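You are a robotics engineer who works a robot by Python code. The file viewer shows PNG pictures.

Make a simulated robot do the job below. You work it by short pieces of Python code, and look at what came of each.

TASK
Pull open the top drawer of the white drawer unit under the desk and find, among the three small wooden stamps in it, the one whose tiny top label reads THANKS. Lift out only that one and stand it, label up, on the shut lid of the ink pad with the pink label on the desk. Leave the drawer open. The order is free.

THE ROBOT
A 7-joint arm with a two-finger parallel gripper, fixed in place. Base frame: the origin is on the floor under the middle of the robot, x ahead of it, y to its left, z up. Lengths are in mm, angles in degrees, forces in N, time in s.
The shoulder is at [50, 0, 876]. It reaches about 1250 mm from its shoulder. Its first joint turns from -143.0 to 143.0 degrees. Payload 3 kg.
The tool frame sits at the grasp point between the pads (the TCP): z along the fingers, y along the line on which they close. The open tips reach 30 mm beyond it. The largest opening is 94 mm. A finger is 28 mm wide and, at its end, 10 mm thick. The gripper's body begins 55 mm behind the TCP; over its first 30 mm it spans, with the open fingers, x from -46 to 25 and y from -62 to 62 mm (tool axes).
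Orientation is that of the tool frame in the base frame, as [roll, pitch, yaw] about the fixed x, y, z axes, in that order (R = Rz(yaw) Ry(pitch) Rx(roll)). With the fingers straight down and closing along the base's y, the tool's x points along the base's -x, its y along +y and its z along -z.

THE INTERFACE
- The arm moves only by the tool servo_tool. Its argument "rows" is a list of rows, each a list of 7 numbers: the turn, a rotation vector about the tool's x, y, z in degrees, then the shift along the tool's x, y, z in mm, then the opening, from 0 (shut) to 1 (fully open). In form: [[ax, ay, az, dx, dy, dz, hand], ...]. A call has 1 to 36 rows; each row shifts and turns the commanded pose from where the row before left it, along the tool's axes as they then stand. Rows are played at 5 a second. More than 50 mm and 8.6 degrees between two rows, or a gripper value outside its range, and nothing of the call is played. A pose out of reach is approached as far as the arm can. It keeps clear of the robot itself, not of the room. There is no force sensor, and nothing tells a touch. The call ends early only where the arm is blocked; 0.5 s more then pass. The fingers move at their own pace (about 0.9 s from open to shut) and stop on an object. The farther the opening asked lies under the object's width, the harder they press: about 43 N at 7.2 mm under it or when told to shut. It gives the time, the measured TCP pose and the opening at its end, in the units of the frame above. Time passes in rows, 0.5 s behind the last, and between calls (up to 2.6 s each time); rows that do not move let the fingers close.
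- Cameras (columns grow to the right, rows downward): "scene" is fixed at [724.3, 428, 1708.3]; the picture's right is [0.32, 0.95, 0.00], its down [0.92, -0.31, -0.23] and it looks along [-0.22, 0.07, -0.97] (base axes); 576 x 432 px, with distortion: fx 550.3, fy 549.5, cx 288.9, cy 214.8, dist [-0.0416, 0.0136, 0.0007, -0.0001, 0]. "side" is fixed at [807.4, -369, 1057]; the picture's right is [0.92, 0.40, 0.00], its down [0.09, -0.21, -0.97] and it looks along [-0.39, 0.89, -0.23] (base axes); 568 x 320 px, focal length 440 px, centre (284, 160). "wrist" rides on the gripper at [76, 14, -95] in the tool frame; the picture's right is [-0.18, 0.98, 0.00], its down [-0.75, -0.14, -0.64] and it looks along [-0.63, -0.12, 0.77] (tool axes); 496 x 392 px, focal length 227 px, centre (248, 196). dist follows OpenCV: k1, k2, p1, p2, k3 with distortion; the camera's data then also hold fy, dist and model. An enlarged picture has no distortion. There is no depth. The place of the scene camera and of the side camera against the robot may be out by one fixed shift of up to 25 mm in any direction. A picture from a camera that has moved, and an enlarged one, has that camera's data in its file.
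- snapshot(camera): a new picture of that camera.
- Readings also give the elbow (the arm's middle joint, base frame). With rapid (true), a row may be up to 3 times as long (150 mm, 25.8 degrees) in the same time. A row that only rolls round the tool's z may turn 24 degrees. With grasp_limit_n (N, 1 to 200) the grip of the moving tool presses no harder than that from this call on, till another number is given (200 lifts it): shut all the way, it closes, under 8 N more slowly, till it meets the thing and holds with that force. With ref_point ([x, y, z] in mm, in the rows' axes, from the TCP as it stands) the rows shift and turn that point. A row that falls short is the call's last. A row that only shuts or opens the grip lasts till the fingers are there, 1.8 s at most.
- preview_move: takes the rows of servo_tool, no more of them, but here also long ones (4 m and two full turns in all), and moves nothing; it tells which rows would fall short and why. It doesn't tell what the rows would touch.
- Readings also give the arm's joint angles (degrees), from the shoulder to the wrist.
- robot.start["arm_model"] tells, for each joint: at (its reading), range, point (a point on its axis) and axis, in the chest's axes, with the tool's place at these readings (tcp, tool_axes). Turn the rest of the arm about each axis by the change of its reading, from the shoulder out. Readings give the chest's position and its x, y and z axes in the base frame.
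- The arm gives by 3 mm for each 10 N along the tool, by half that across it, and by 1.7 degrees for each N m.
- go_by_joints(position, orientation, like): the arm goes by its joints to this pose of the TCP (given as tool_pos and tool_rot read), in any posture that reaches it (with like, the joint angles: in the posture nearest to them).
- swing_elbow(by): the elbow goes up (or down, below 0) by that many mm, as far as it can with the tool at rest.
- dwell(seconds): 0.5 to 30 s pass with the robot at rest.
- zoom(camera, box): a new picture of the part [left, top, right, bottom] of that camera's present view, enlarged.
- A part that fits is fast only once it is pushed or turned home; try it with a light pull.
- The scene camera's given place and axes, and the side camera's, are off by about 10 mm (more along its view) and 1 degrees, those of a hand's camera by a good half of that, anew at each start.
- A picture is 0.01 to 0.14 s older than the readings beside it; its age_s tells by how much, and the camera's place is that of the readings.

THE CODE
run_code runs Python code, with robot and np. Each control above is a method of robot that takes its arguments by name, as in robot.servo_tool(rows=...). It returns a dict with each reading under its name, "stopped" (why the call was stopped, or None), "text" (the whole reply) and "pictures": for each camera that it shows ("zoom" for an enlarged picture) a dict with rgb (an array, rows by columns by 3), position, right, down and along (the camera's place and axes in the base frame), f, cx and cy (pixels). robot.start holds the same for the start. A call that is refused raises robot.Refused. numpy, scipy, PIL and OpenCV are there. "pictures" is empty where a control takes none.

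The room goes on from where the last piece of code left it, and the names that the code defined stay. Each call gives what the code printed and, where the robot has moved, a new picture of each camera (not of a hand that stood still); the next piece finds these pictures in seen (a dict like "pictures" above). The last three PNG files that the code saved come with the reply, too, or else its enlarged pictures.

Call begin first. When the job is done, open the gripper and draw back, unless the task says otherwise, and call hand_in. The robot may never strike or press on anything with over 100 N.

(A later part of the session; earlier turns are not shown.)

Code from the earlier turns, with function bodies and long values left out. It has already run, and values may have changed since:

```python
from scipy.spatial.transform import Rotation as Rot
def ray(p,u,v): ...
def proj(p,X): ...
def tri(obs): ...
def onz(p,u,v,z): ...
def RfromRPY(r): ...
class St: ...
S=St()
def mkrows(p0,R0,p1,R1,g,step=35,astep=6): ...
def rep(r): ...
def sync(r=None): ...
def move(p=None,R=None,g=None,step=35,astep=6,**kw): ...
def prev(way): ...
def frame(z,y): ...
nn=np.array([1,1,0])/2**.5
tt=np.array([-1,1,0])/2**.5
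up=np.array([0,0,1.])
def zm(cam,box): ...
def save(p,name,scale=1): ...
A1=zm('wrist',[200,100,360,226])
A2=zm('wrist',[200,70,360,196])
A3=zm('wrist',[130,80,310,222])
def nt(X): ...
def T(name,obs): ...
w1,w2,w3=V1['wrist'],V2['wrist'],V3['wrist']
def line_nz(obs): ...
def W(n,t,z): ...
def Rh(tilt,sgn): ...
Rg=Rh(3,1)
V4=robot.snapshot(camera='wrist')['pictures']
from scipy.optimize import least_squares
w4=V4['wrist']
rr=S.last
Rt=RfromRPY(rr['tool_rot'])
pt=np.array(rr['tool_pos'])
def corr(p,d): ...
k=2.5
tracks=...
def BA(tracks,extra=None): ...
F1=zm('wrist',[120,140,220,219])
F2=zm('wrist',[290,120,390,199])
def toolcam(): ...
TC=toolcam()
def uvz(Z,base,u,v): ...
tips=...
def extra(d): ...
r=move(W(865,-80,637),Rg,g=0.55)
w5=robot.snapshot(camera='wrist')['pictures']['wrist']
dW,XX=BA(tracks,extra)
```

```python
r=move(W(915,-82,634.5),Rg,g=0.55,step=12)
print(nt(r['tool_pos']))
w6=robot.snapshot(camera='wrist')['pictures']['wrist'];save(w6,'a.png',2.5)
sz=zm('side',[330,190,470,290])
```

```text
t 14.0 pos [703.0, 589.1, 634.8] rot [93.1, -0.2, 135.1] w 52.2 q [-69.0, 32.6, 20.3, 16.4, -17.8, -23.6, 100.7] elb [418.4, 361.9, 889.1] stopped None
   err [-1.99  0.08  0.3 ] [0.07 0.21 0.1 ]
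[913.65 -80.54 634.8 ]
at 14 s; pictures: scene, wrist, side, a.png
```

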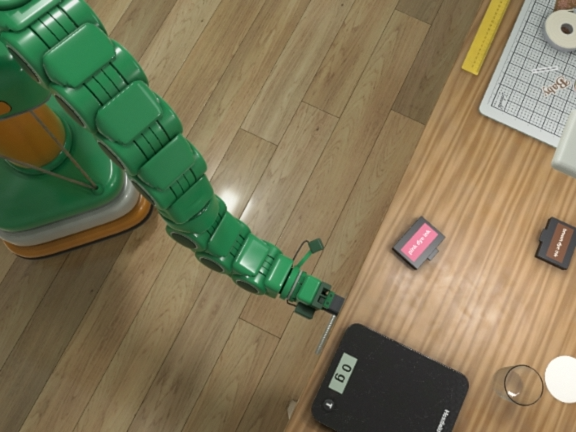

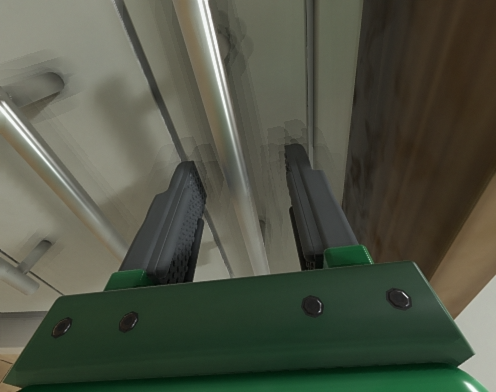

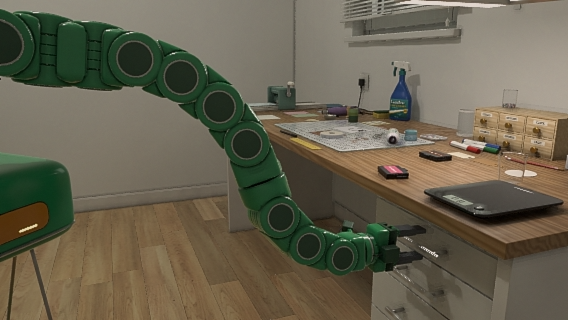

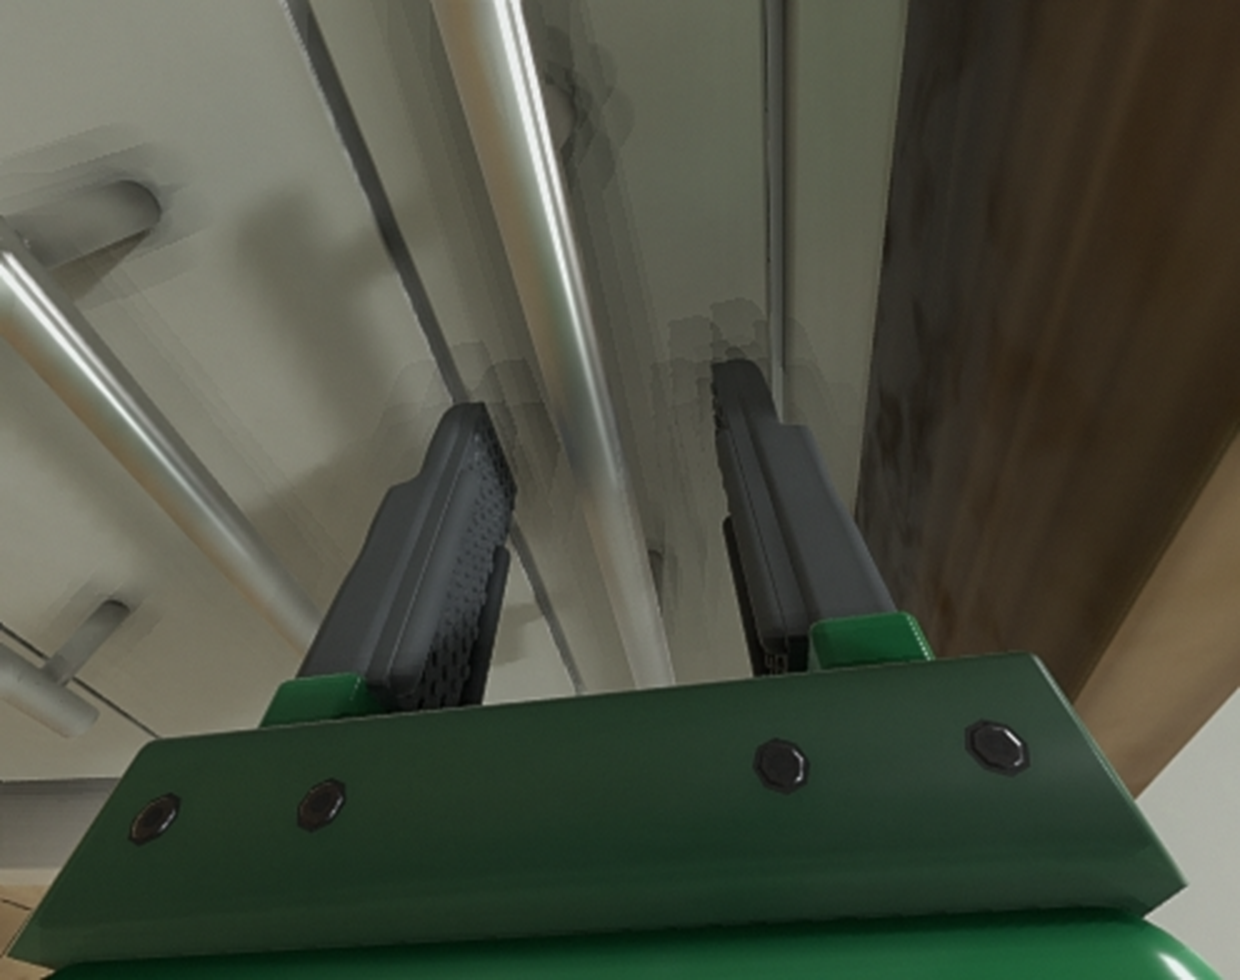

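```python
def grip(g,**kw):
    r=robot.servo_tool(rows=[[0,0,0,0,0,0,g]],**kw);S.g=g;S.last=r;rep(r);return r
def smooth(p,vmax=10,R=None,**kw):
    p=np.array(p,float);D=np.linalg.norm(p-S.p)
    n=int(min(36,max(3,np.ceil(D/vmax*1.5))))
    u=np.linspace(0,1,n+1);f=3*u**2-2*u**3
    R1=S.R if R is None else R
    rv=Rot.from_matrix(S.R.T@R1).as_rotvec(degrees=True)
    rows=[]
    for i in range(n):
        Ri=S.R@Rot.from_rotvec(rv*f[i],degrees=True).as_matrix();df=f[i+1]-f[i]
        rows.append([float(a) for a in list(rv*df)+list(Ri.T@((p-S.p)*df))+[S.g]])
    r=robot.servo_tool(rows=rows,**kw);S.last=r;rep(r)
    if r['stopped']: print(r['text']);sync(r);return r
    S.p=p.copy();S.R=R1.copy()
    print('   nt',nt(r['tool_pos']),'err nt',nt(np.array(r['tool_pos'])-p),Rot.from_matrix(RfromRPY(r['tool_rot'])@R1.T).as_rotvec(degrees=True))
    return r
grip(0.0)
print(nt(S.last['tool_pos']))
r=smooth(W(855,-82.3,634.5),vmax=7)
```

```text
t 14.9 pos [702.9, 589.4, 634.7] rot [93.1, -0.1, 135.1] w 11.4 q [-69.0, 32.6, 20.3, 16.4, -17.8, -23.6, 100.5] elb [415.8, 364.6, 884.8] stopped None
[913.79 -80.26 634.7 ]
t 17.7 pos [660.7, 548.1, 634.2] rot [93.1, -0.1, 135.2] w 11.4 q [-68.1, 30.7, 23.2, 20.4, -23.8, -27.1, 94.2] elb [419.9, 329.7, 906.0] stopped None
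   nt [854.75 -79.62 634.2 ] err nt [-0.25  2.68 -0.3 ] [-0.    0.14  0.2 ]
at 18 s; pictures: scene, wrist, side
```

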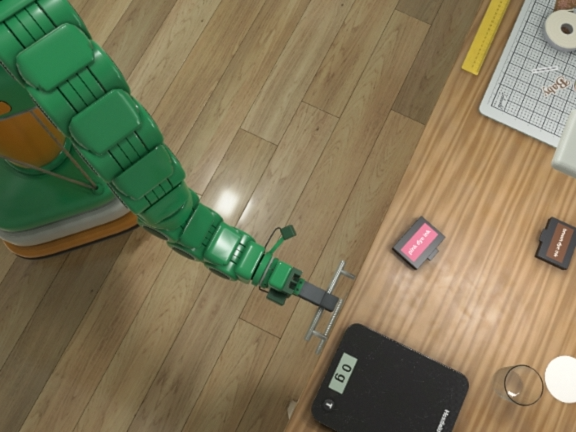

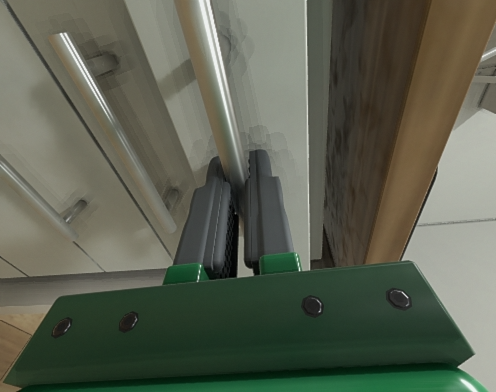

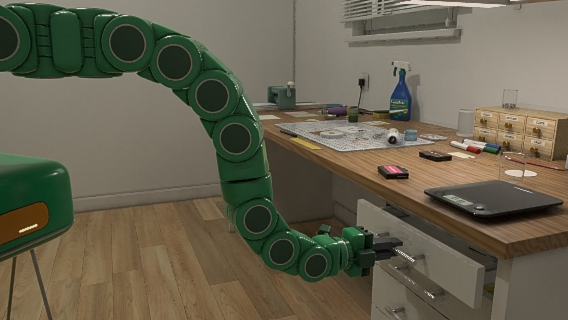

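```python
for n_ in (795,745):
    r=smooth(W(n_,-82.5,634.5),vmax=8)
    if r['stopped'] or nt(np.array(r['tool_pos']))[0]-n_>4: break
```

```text
t 20.5 pos [619.3, 506.0, 634.2] rot [93.1, -0.1, 135.2] w 11.4 q [-67.3, 29.5, 27.3, 23.7, -32.3, -29.8, 86.9] elb [422.4, 288.3, 912.2] stopped None
   nt [795.71 -80.12 634.2 ] err nt [ 0.71  2.38 -0.3 ] [-0.    0.14  0.2 ]
t 22.7 pos [581.7, 469.0, 634.1] rot [93.1, 0.0, 135.0] w 11.4 q [-61.0, 28.8, 27.7, 26.8, -39.3, -32.2, 78.3] elb [433.0, 239.9, 910.7] stopped None
   nt [742.96 -79.69 634.1 ] err nt [-2.04  2.81 -0.4 ] [-0.07  0.07 -0.  ]
at 23 s; pictures: scene, wrist, side
```

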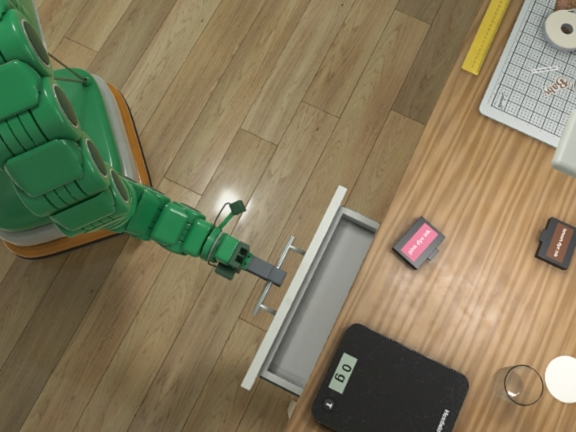

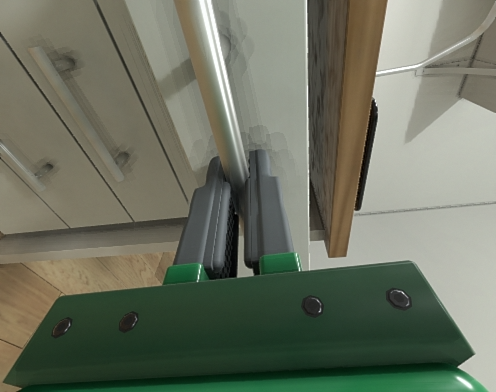

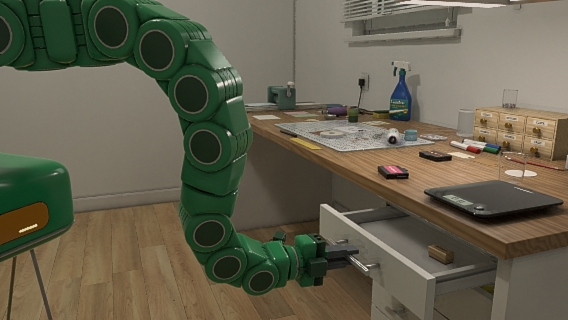

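```python
prev([(W(520,-83,634.5),Rg)])
for n_ in (720,695,670):
    r=smooth(W(n_,-82.5,634.5),vmax=7)
    if r['stopped'] or nt(np.array(r['tool_pos']))[0]-n_>3: break
```

```text
3 every row is in reach
t 24.3 pos [565.8, 451.7, 634.5] rot [93.2, 0.0, 135.0] w 11.4 q [-57.8, 28.8, 28.0, 28.0, -43.5, -33.1, 74.0] elb [434.9, 216.6, 907.7] stopped None
   nt [719.48 -80.68 634.5 ] err nt [-0.52  1.82  0.  ] [-0.14  0.14 -0.  ]
t 26.0 pos [547.3, 434.0, 634.2] rot [93.1, 0.1, 135.0] w 11.4 q [-54.0, 28.9, 27.9, 29.3, -47.7, -34.1, 69.5] elb [440.5, 192.0, 898.8] stopped None
   nt [693.88 -80.12 634.2 ] err nt [-1.12  2.38 -0.3 ] [-0.14 -0.   -0.  ]
t 27.5 pos [530.9, 417.7, 633.0] rot [93.1, 0.1, 135.0] w 11.4 q [-49.9, 29.2, 27.4, 30.5, -51.8, -34.9, 65.1] elb [444.2, 164.9, 891.9] stopped None
   nt [670.76 -80.04 633.  ] err nt [ 0.76  2.46 -1.5 ] [-0.14 -0.   -0.  ]
at 28 s; pictures: scene, wrist, side
```

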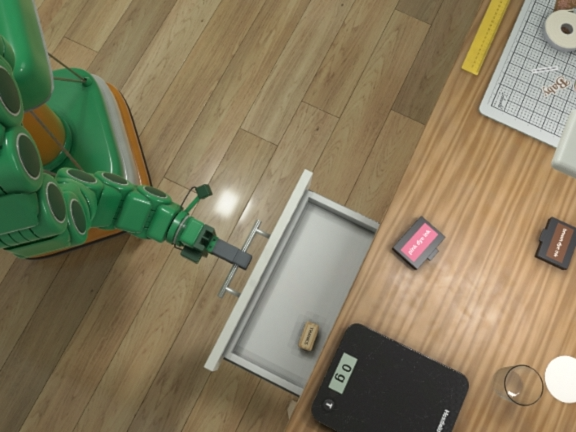

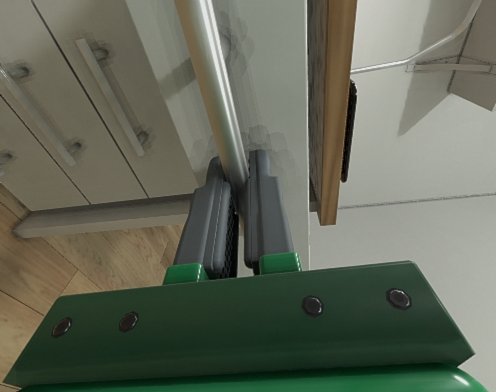

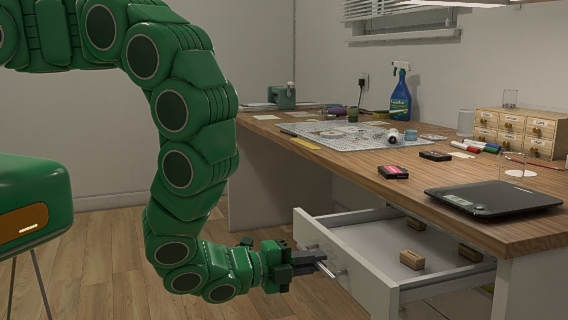

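```python
for n_ in (650,630,610):
    r=smooth(W(n_,-82.5,634.5),vmax=7)
    if r['stopped'] or nt(np.array(r['tool_pos']))[0]-n_>3: break
a=zm('scene',[230,280,330,355])
b=zm('side',[350,195,500,295])
```

```text
t 28.8 pos [516.3, 402.8, 634.9] rot [93.1, 0.1, 135.0] w 11.4 q [-46.3, 29.5, 26.6, 31.4, -55.1, -35.6, 61.4] elb [445.6, 147.1, 885.0] stopped None
   nt [649.9  -80.26 634.9 ] err nt [-0.1   2.24  0.4 ] [-0.14 -0.   -0.  ]
t 30.2 pos [501.9, 387.6, 634.4] rot [93.1, 0.0, 135.1] w 11.4 q [-44.1, 30.0, 27.7, 32.0, -60.6, -35.7, 57.5] elb [440.7, 122.8, 876.1] stopped None
   nt [628.97 -80.82 634.4 ] err nt [-1.03  1.68 -0.1 ] [-0.07  0.07  0.1 ]
t 31.5 pos [489.0, 374.2, 634.4] rot [93.1, 0.0, 135.2] w 11.4 q [-41.5, 30.5, 28.2, 32.6, -65.5, -35.8, 53.9] elb [439.9, 97.3, 865.4] stopped None
   nt [610.37 -81.18 634.4 ] err nt [ 0.37  1.32 -0.1 ] [-0.07  0.07  0.2 ]
at 32 s; pictures: scene, wrist, side, 051_zoom.png, 052_zoom.png
```

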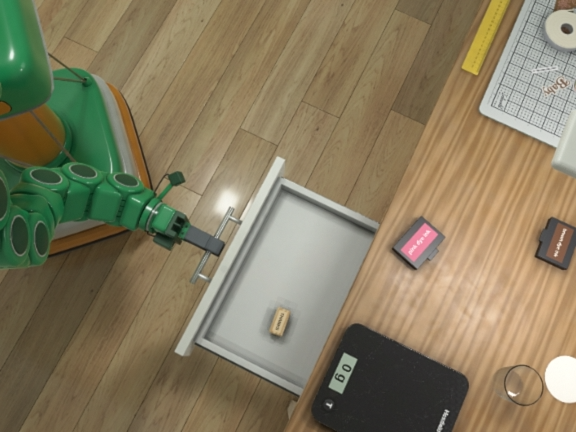

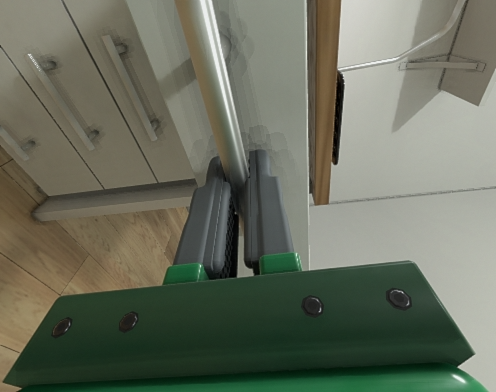

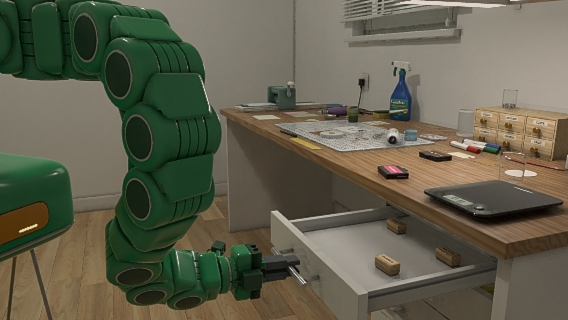

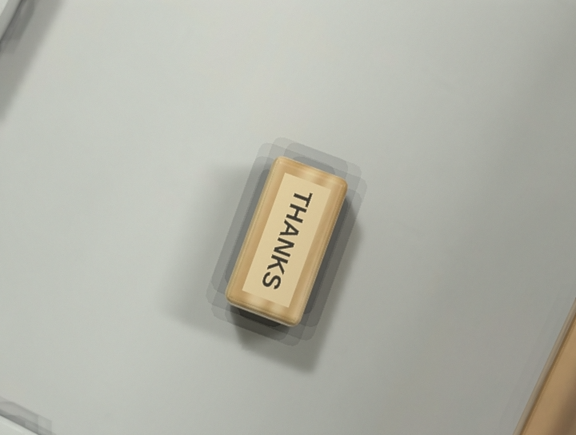

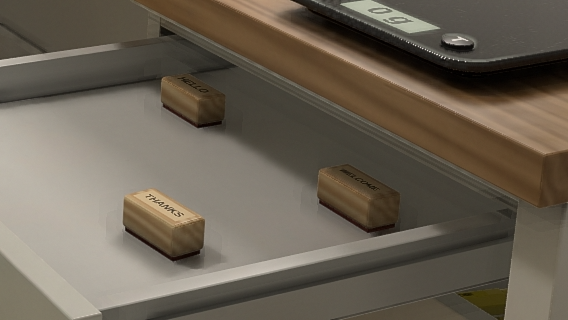

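```python
ZS1,ZD1=a,b
X=T('thanks',[(a,285,240),(b,164,206)])
sc=seen['scene']
for z in (630,640):
    print(z,[nt(onz(a,u,v,z)) for u,v in [(272,155),(349,177),(300,326),(224,301)]])
print('gripper tips',proj(sc,S.p+S.R@np.array([0,10,30])), proj(seen['side'],S.p))
print('front top corners',[nt(onz(sc,u,v,676)) for u,v in [(278,157),(286,160),(175,351),(185,355)]])
print('desk edge',[nt(onz(sc,u,v,750)) for u,v in [(380,228),(300,404)]])
```

```text
thanks [679.47 425.42 673.14] nt [ 781.28 -179.64  673.14] res [1.79 1.79]
630 [array([ 761.8 , -154.07,  630.  ]), array([ 788.3 , -149.03,  630.  ]), array([ 795.53, -200.18,  630.  ]), array([ 769.17, -204.22,  630.  ])]
640 [array([ 762.29, -154.58,  640.  ]), array([ 788.55, -149.59,  640.  ]), array([ 795.7 , -200.26,  640.  ]), array([ 769.59, -204.27,  640.  ])]
gripper tips [238.35 245.6 ] [285.42 270.74]
front top corners [array([633.23, 106.26, 676.  ]), array([650.2 , 107.72, 676.  ]), array([ 633.16, -311.66,  676.  ]), array([ 652.96, -309.67,  676.  ])]
desk edge [array([869.04,  45.52, 750.  ]), array([ 873.83, -286.52,  750.  ])]
at 32 s; pictures: none, as the robot has not moved
```

```python
for n_ in (600,590,580):
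    r=smooth(W(n_,-82.5,634.5),vmax=5)
    if r['stopped'] or nt(np.array(r['tool_pos']))[0]-n_>3: break
```

```text
t 32.4 pos [480.6, 366.6, 634.0] rot [93.2, 0.0, 135.4] w 11.4 q [-40.7, 30.8, 29.3, 32.8, -68.8, -35.6, 52.0] elb [436.1, 83.6, 862.0] stopped None
   nt [599.06 -80.61 634.  ] err nt [-0.94  1.89 -0.5 ] [-0.14  0.14  0.4 ]
t 33.4 pos [475.1, 361.0, 634.1] rot [93.1, 0.0, 135.3] w 11.4 q [-38.9, 31.2, 28.8, 33.1, -70.4, -35.8, 50.2] elb [435.4, 76.1, 853.0] stopped None
   nt [591.21 -80.68 634.1 ] err nt [ 1.21  1.82 -0.4 ] [-0.07  0.07  0.3 ]
t 34.2 pos [467.3, 353.3, 634.9] rot [93.1, 0.0, 135.3] w 11.4 q [-37.0, 31.5, 28.3, 33.4, -72.2, -36.0, 48.3] elb [431.1, 63.1, 849.9] stopped None
   nt [580.25 -80.61 634.9 ] err nt [0.25 1.89 0.4 ] [-0.07  0.07  0.3 ]
at 34 s; pictures: scene, wrist, side
```

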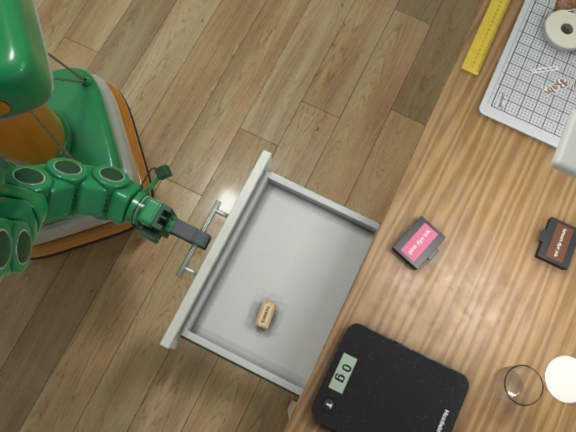

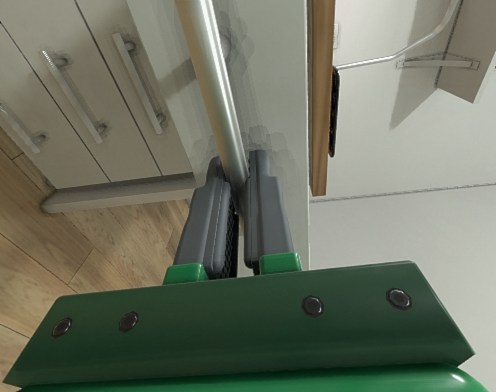

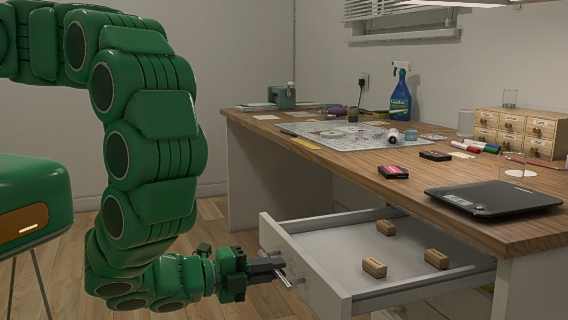

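```python
grip(0.5)
r=smooth(W(532,-82.5,634.5),vmax=12)
way=[(W(528,-82,700),Rh(15,1)),(W(550,-90,790),Rh(50,1)),(W(700,-130,820),Rh(90,1))]
prev(way)
```

```text
t 35.8 pos [466.4, 354.1, 633.7] rot [93.1, 0.0, 135.3] w 46.9 q [-36.7, 31.5, 28.3, 33.5, -72.4, -36.0, 48.0] elb [432.6, 64.5, 845.9] stopped None
t 37.4 pos [433.3, 318.6, 636.4] rot [93.1, 0.0, 135.3] w 46.9 q [-29.6, 33.4, 29.2, 34.4, -84.0, -35.4, 39.6] elb [412.2, 2.1, 822.0] stopped None
   nt [531.67 -81.11 636.4 ] err nt [-0.33  1.39  1.9 ] [-0.07  0.07  0.3 ]
5 would fall short: row 1, 2, 3, 4, 5 (row 1: joint 3, 4 at its end (1 is at the shoulder); short by 39.0 mm and 7.0 degrees; another posture of the arm reaches the last pose)
at 37 s; pictures: scene, wrist, side
```

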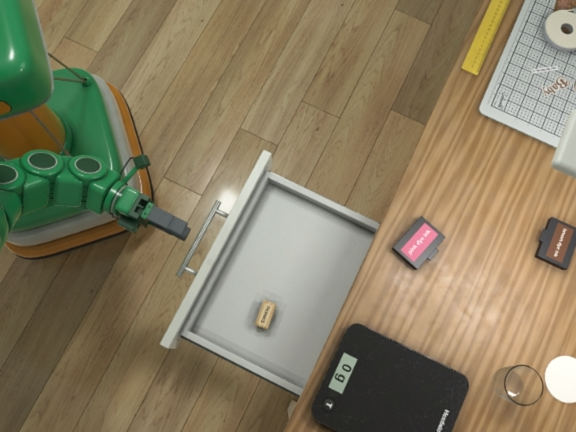

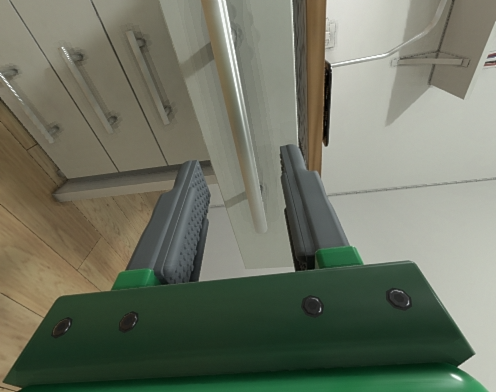

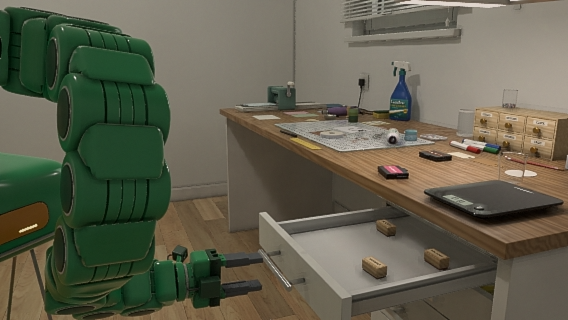

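```python
def prev(way,step=50,astep=9):
    p,R=S.p,S.R;rows=[];marks=[]
    for p1,R1 in way:
        p1=np.array(p1,float)
        rows+=mkrows(p,R,p1,R1,S.g,step=step,astep=astep);p,R=p1,R1;marks.append(len(rows))
    r=robot.preview_move(rows=rows);print(marks,r['text']);return r
print('A');prev([(W(525,-82,635),Rh(45,1)),(W(550,-82,730),Rh(70,1)),(W(700,-130,820),Rh(90,1))])
print('B');prev([(W(528,-200,635),Rh(10,1)),(W(528,-220,680),Rh(45,1)),(W(560,-220,760),Rh(70,1)),(W(700,-130,820),Rh(90,1))])
print('C');prev([(W(528,100,635),Rh(10,1)),(W(528,140,680),Rh(45,1)),(W(560,140,760),Rh(70,1)),(W(700,-130,820),Rh(90,1))])
print('D');prev([(W(528,-82,600),Rh(30,1)),(W(525,-82,620),Rh(70,1)),(W(540,-82,730),Rh(90,1)),(W(700,-130,820),Rh(90,1))])
```

```text
A
[5, 8, 12] would fall short: row 2, 3, 4, 5, 6, 7, 8, 9, 10, 11, 12 (row 2: joint 3, 4 at its end (1 is at the shoulder); short by 2.0 mm and 6.0 degrees; another posture of the arm reaches the last pose)
B
[3, 7, 10, 14] would fall short: row 5, 6, 7, 8, 9, 10, 11, 12, 13, 14 (row 5: joint 4 at its end (1 is at the shoulder); short by 4.0 mm and 2.0 degrees; another posture of the arm reaches the last pose)
C
[4, 8, 11, 18] would fall short: row 4, 5, 6, 7, 8, 9, 10, 11, 12, 13, 14, 15, 16, 17, 18 (row 4: joint 3, 4, 6 at its end (1 is at the shoulder); short by 47.0 mm and 2.0 degrees; another posture of the arm reaches the last pose)
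D
[3, 8, 11, 15] would fall short: row 3, 4, 5, 6, 7, 8, 9, 10, 11, 12, 13, 14, 15 (row 3: joint 3, 4 at its end (1 is at the shoulder); short by 10.0 mm and 9.0 degrees; another posture of the arm reaches the last pose)
at 37 s; pictures: scene, wrist, side
```

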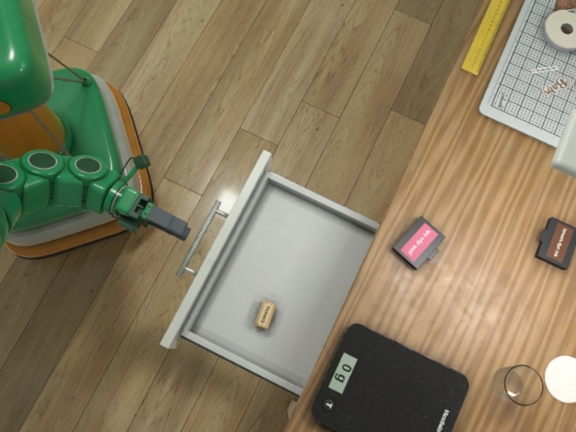

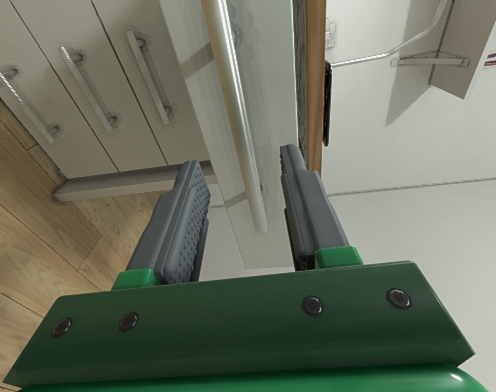

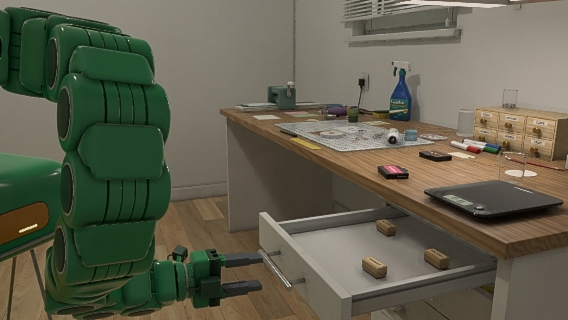

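```python
print('E');prev([(W(528,-300,635),Rh(10,1)),(W(528,-330,680),Rh(45,1)),(W(560,-330,760),Rh(70,1)),(W(620,-300,820),Rh(90,1)),(W(740,-130,820),Rh(90,1))])
print('F');prev([(W(528,-220,635),Rh(0,1)),(W(528,-260,720),Rh(5,1)),(W(660,-220,760),Rh(25,1)),(W(740,-130,820),Rh(90,1))])
print('G');prev([(W(528,-170,635),Rh(0,1)),(W(535,-200,690),Rh(-5,1)),(W(560,-200,740),Rh(-5,1)),(W(680,-170,770),Rh(25,1)),(W(740,-130,820),Rh(90,1))])
```

```text
E
[5, 9, 12, 15, 20] every row is in reach
F
[3, 5, 8, 16] every row is in reach
G
[2, 4, 6, 10, 18] every row is in reach
at 37 s; pictures: scene, wrist, side
```

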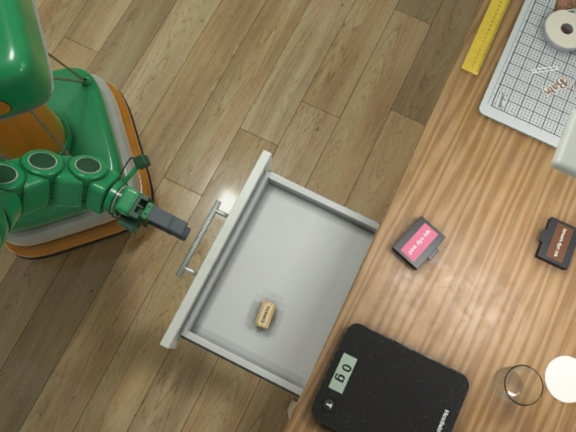

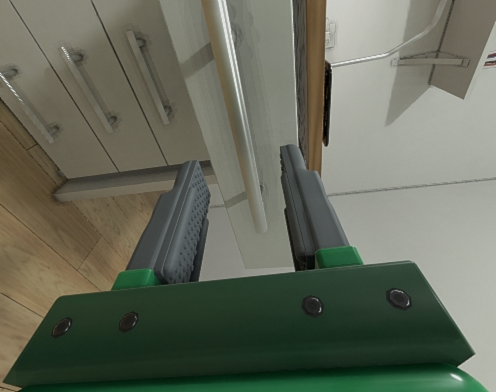

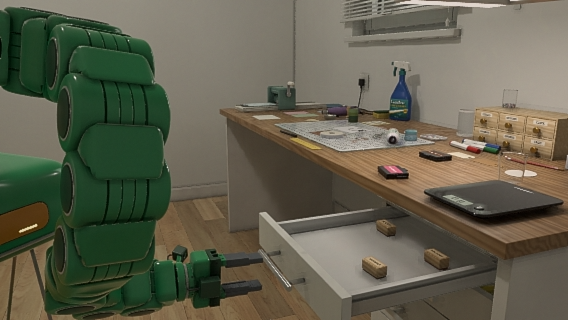

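```python
r=move(W(528,-300,635),Rh(10,1),step=25,astep=4)
if not r['stopped']: r=move(W(528,-330,680),Rh(45,1),step=25,astep=4)
```

```text
t 39.8 pos [584.3, 162.2, 635.3] rot [100.3, -0.1, 135.3] w 46.9 q [-5.6, 28.4, 27.2, 30.8, -86.2, -25.2, 58.9] elb [452.7, -152.0, 906.7] stopped None
   err [-1.18  0.98  0.3 ] [-0.14  0.28  0.3 ]
t 42.1 pos [605.3, 142.8, 679.0] rot [135.0, -0.1, 135.0] w 46.9 q [-6.4, 19.0, 27.1, 33.2, -40.3, -10.0, 38.1] elb [466.5, -126.3, 1072.3] stopped None
   err [-1.4   2.79 -1.  ] [ 0.07  0.07 -0.  ]
at 42 s; pictures: scene, wrist, side
```

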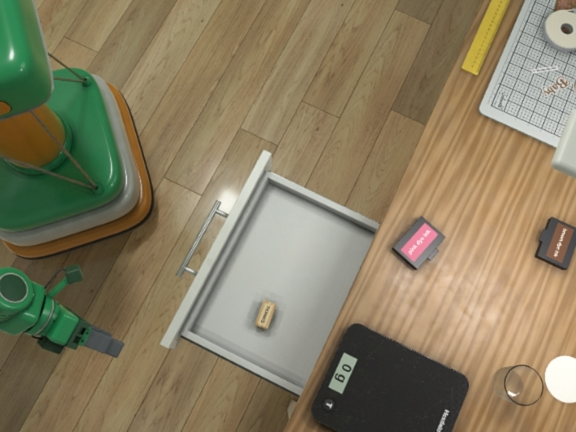

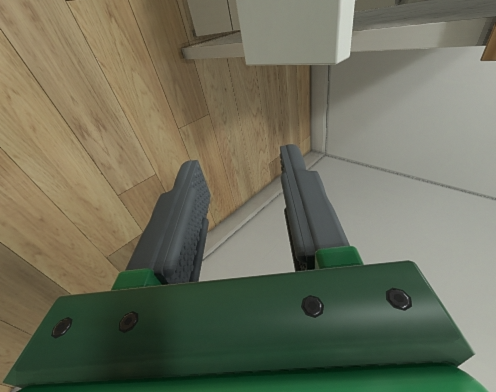

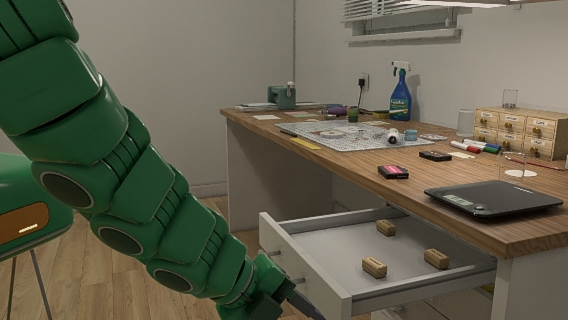

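```python
r=move(W(560,-330,760),Rh(70,1),step=25,astep=4)
if not r['stopped']: r=move(W(620,-300,820),Rh(90,1),step=25,astep=4)
if not r['stopped']: r=move(W(750,-150,800),Rh(90,1),g=1.0,step=30,astep=4)
w7=robot.snapshot(camera='wrist')['pictures']['wrist'];save(w7,'a.png',2.5)
for z in (1100,1200,1300): print('lamp',z,nt(onz(sc,553,168,z)))
for u in (400,450,510):
    o,d=ray(seen['side'],u,5);print(u,[nt(o+d*L) for L in (1100,1300)])
```

```text
t 43.9 pos [628.7, 163.3, 759.7] rot [160.3, -0.3, 135.1] w 46.9 q [-15.7, 14.4, 10.1, 29.4, -7.2, 1.2, 51.9] elb [493.7, 39.7, 1233.1] stopped None
   err [-0.63  0.67 -0.3 ] [-0.    0.42  0.1 ]
t 45.6 pos [648.6, 229.1, 820.5] rot [-179.9, 0.0, 135.2] w 46.9 q [-20.3, 15.5, -0.7, 22.3, 1.2, 14.8, 65.4] elb [496.2, 167.3, 1276.1] stopped None
   err [-1.94  2.83  0.5 ] [-0.07  0.07  0.2 ]
t 47.6 pos [635.1, 426.1, 799.5] rot [-179.7, 0.2, 135.0] w 93.7 q [-28.2, 19.4, -6.7, 16.4, 8.4, 18.6, 80.0] elb [473.0, 308.4, 1220.4] stopped None
   err [-1.3   1.84 -0.5 ] [-0.35  0.07 -0.  ]
lamp 1100 [1001.75  108.79 1100.  ]
lamp 1200 [ 971.02   56.46 1200.  ]
lamp 1300 [ 940.28    4.14 1300.  ]
400 [array([ 948.12,   57.32, 1167.39]), array([1064.14,  218.99, 1187.46])]
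450 [array([1032.81,   -9.61, 1164.16]), array([1164.23,  139.88, 1183.65])]
510 [array([1118.85,  -93.41, 1159.36]), array([1265.91,   40.85, 1177.97])]
at 48 s; pictures: scene, wrist, side, a.png
```

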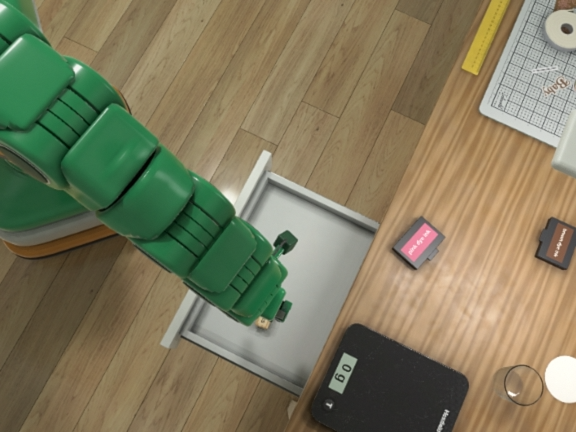

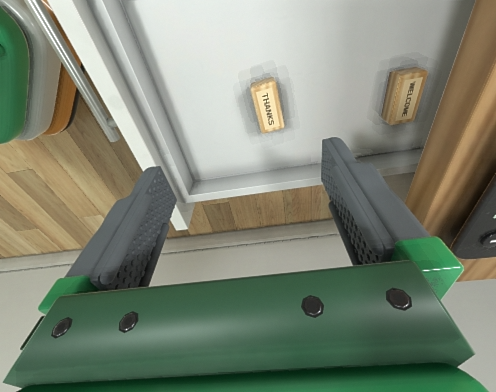

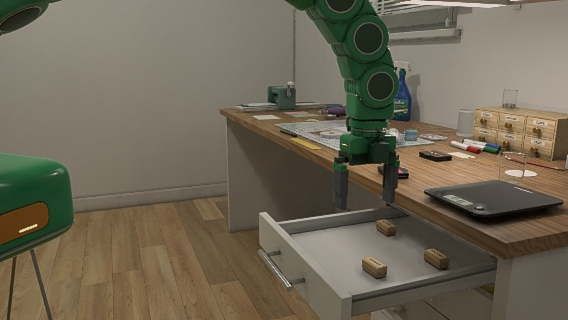

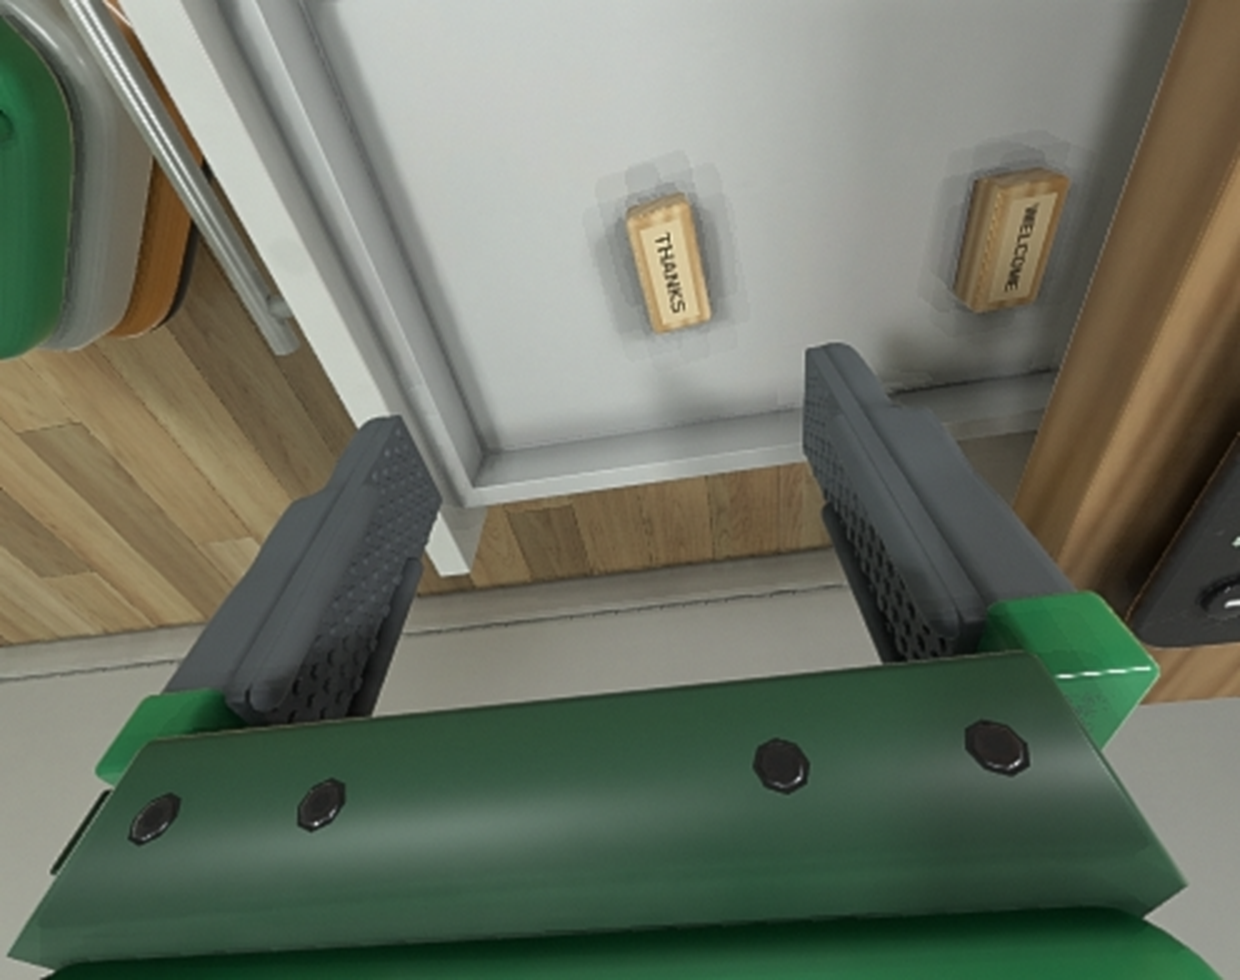

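```python
B1=zm('wrist',[225,70,310,137])
L1=zm('side',[370,0,568,112])
L2=zm('scene',[456,90,576,210])
```

```text
at 48 s; pictures: 079_zoom.png, 080_zoom.png, 081_zoom.png
```

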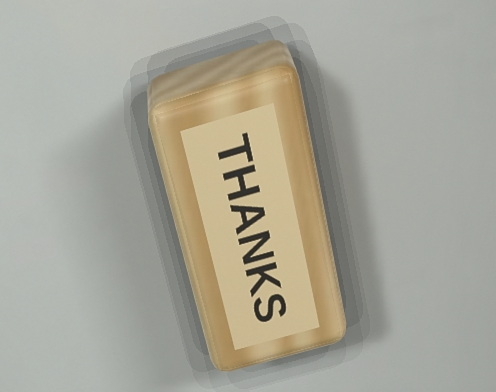

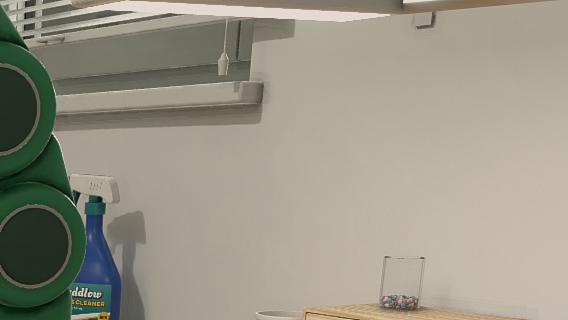

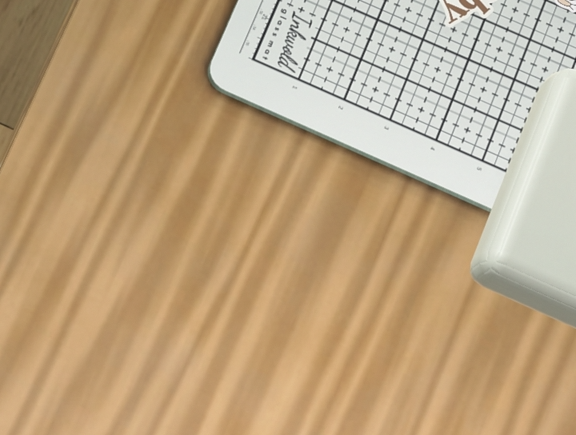

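```python
Rd=Rh(90,1)
r=move(W(770,-60,850),Rd,step=30)
B2w=robot.snapshot(camera='wrist')['pictures']['wrist']
print(proj(corr(B2w,dW),W(765,-160,635)))
c=proj(corr(B2w,dW),W(765,-160,635));B2=zm('wrist',[int(c[0]-42),int(c[1]-33),int(c[0]+42),int(c[1]+33)])
r=move(W(890,70,850),Rd,step=30)
w8=robot.snapshot(camera='wrist')['pictures']['wrist'];save(w8,'a.png',2.5)
save(B2,'b.png')
```

```text
t 48.9 pos [586.7, 504.9, 848.6] rot [-179.9, 0.1, 135.1] w 93.7 q [-32.2, 18.7, -9.1, 14.9, 11.1, 21.2, 87.4] elb [425.1, 361.1, 1248.4] stopped None
   err [-0.2   2.85 -1.4 ] [-0.14 -0.    0.1 ]
[254.32 161.7 ]
t 50.7 pos [576.3, 680.5, 847.9] rot [-179.8, -0.1, 135.1] w 93.7 q [-46.8, 28.3, -3.7, -0.6, 0.7, 32.6, 99.1] elb [423.1, 462.7, 1127.3] stopped None
   err [-3.53  1.68 -2.1 ] [-0.07  0.21  0.1 ]
at 51 s; pictures: scene, wrist, side, a.png, b.png
```

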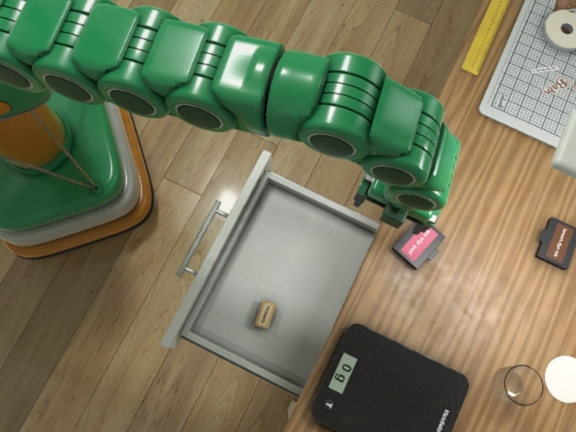

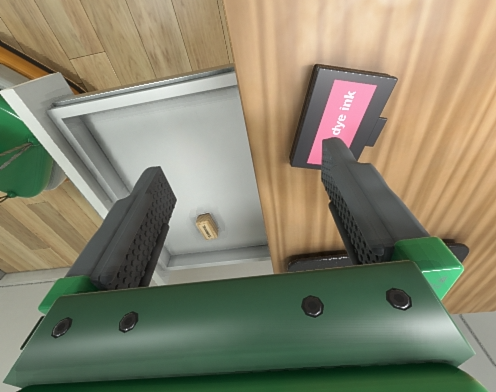

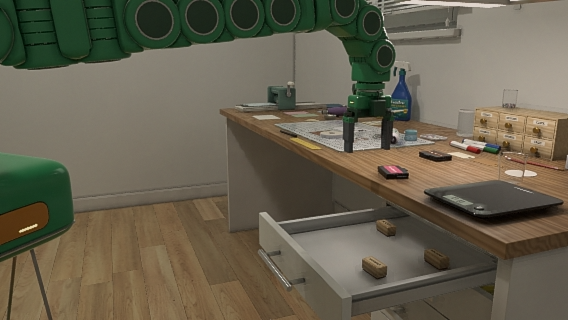

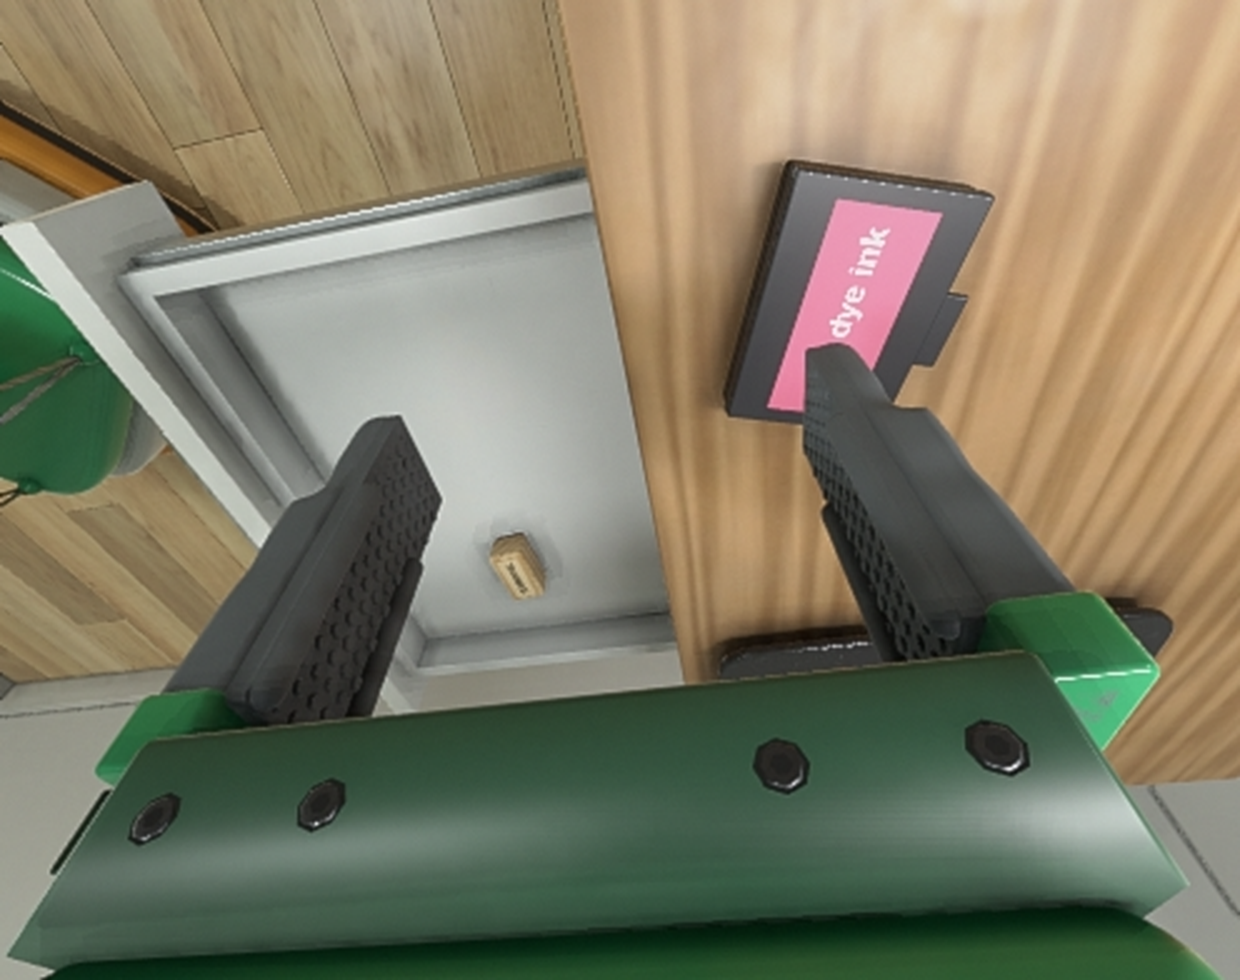

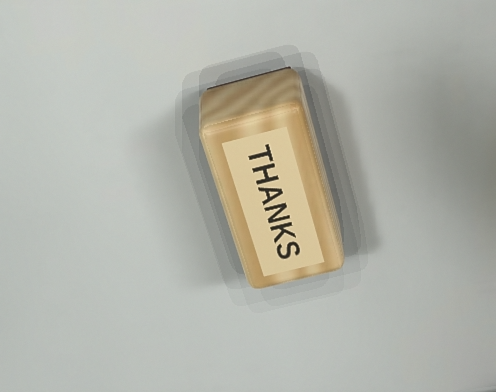

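```python
C1=zm('wrist',[270,50,430,176])
def Rl(tilt,az):
    # tool leaning: fingers point down and toward azimuth az (deg from n toward t); camera on the trailing side
    a=np.radians(tilt);b=np.radians(az);h=nn*np.cos(b)+tt*np.sin(b);y=-nn*np.sin(b)+tt*np.cos(b)
    return frame(h*np.sin(a)-up*np.cos(a),y)
print(Rl(0,-90).round(2),Rd.round(2))
for tilt,az in [(0,-90),(20,0),(30,0),(30,-30),(30,-45),(40,-45),(40,-60),(30,30)]:
    print(tilt,az,end=' ');prev([(W(860,65,850),Rl(tilt,az)),(W(950,60,840),Rl(tilt,az)),(W(950,60,800),Rl(tilt,az))])
```

```text
[[-0.71  0.71  0.  ]
 [ 0.71  0.71 -0.  ]
 [-0.    0.   -1.  ]] [[-0.71  0.71  0.  ]
 [ 0.71  0.71  0.  ]
 [ 0.    0.   -1.  ]]
0 -90 [1, 3, 4] would fall short: row 2, 3 (row 2: the arm can't take that pose from this posture; short by 4.0 mm and 0.0 degrees; no clear posture reaches the last pose from here; it does with the tool turned by [15.0, 0.0, 0.0] degrees about the base axes)
20 0 [11, 13, 14] every row is in reach
30 0 [11, 13, 14] every row is in reach
30 -30 [8, 10, 11] every row is in reach
30 -45 [6, 8, 9] every row is in reach
40 -45 [7, 9, 10] every row is in reach
40 -60 [6, 8, 9] every row is in reach
30 30 [14, 16, 17] every row is in reach
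at 51 s; pictures: scene, wrist, side, 088_zoom.png
```

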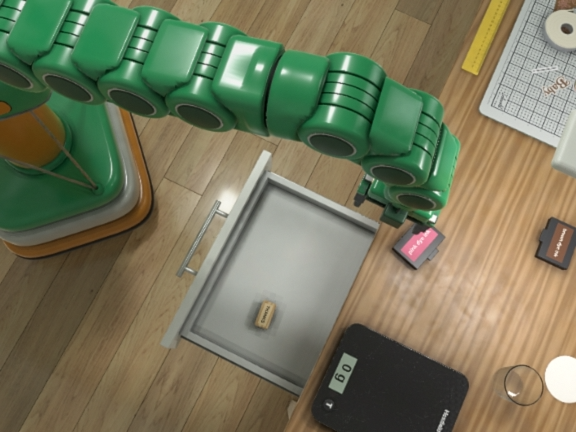

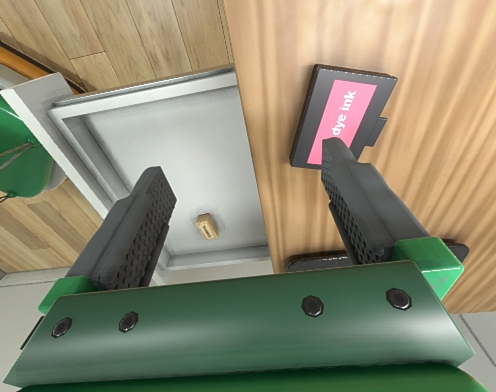

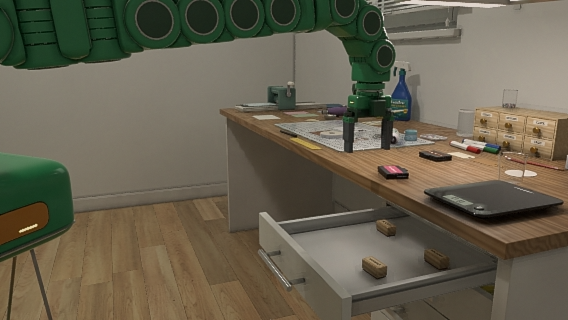

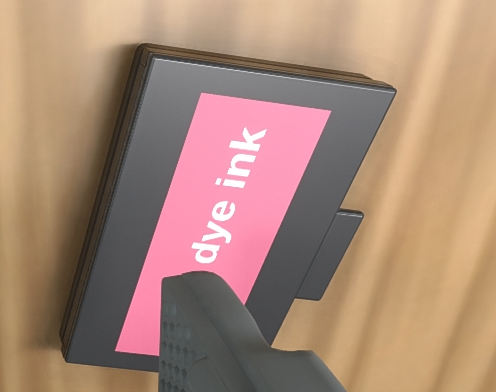

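```python
def look(X,half=60):
    w=robot.snapshot(camera='wrist')['pictures']['wrist']
    c=proj(corr(w,dW),X);hh=half*392/496
    l=int(np.clip(c[0]-half,0,496-2*half));t_=int(np.clip(c[1]-hh,0,392-2*hh))
    return zm('wrist',[l,t_,int(l+2*half),int(t_+2*hh)])
padguess=W(945,60,770)
r=move(W(870,60,855),Rl(22,-30),step=30,astep=5)
r=move(W(935,50,850),Rl(22,-30),step=25,astep=5)
C2=look(padguess,85)
r=move(W(950,60,850),Rl(22,0),step=25,astep=5)
C3=look(padguess,85)
```

```text
t 53.7 pos [570.1, 660.8, 855.1] rot [-180.0, 22.0, -164.7] w 93.7 q [-36.8, 20.8, -15.0, 11.7, -4.3, 17.7, 52.5] elb [350.3, 440.9, 1211.0] stopped None
   err [-2.66  3.19  0.1 ] [-0.  -0.   0.3]
t 54.7 pos [624.0, 699.7, 848.6] rot [-179.9, 21.9, -164.9] w 93.7 q [-35.5, 26.0, -13.4, 4.0, -11.3, 23.3, 49.9] elb [399.1, 453.2, 1144.6] stopped None
   err [-1.79  3.2  -1.4 ] [-0.12  0.07  0.06]
t 56.4 pos [627.0, 718.1, 848.2] rot [-179.9, 22.1, -134.9] w 93.7 q [-27.3, 26.6, -16.9, 3.0, -0.7, 21.7, 16.8] elb [428.3, 424.6, 1133.9] stopped None
   err [-2.33  3.92 -1.8 ] [ 0.01 -0.14  0.06]
at 56 s; pictures: scene, wrist, side, 101_zoom.png, 104_zoom.png
```

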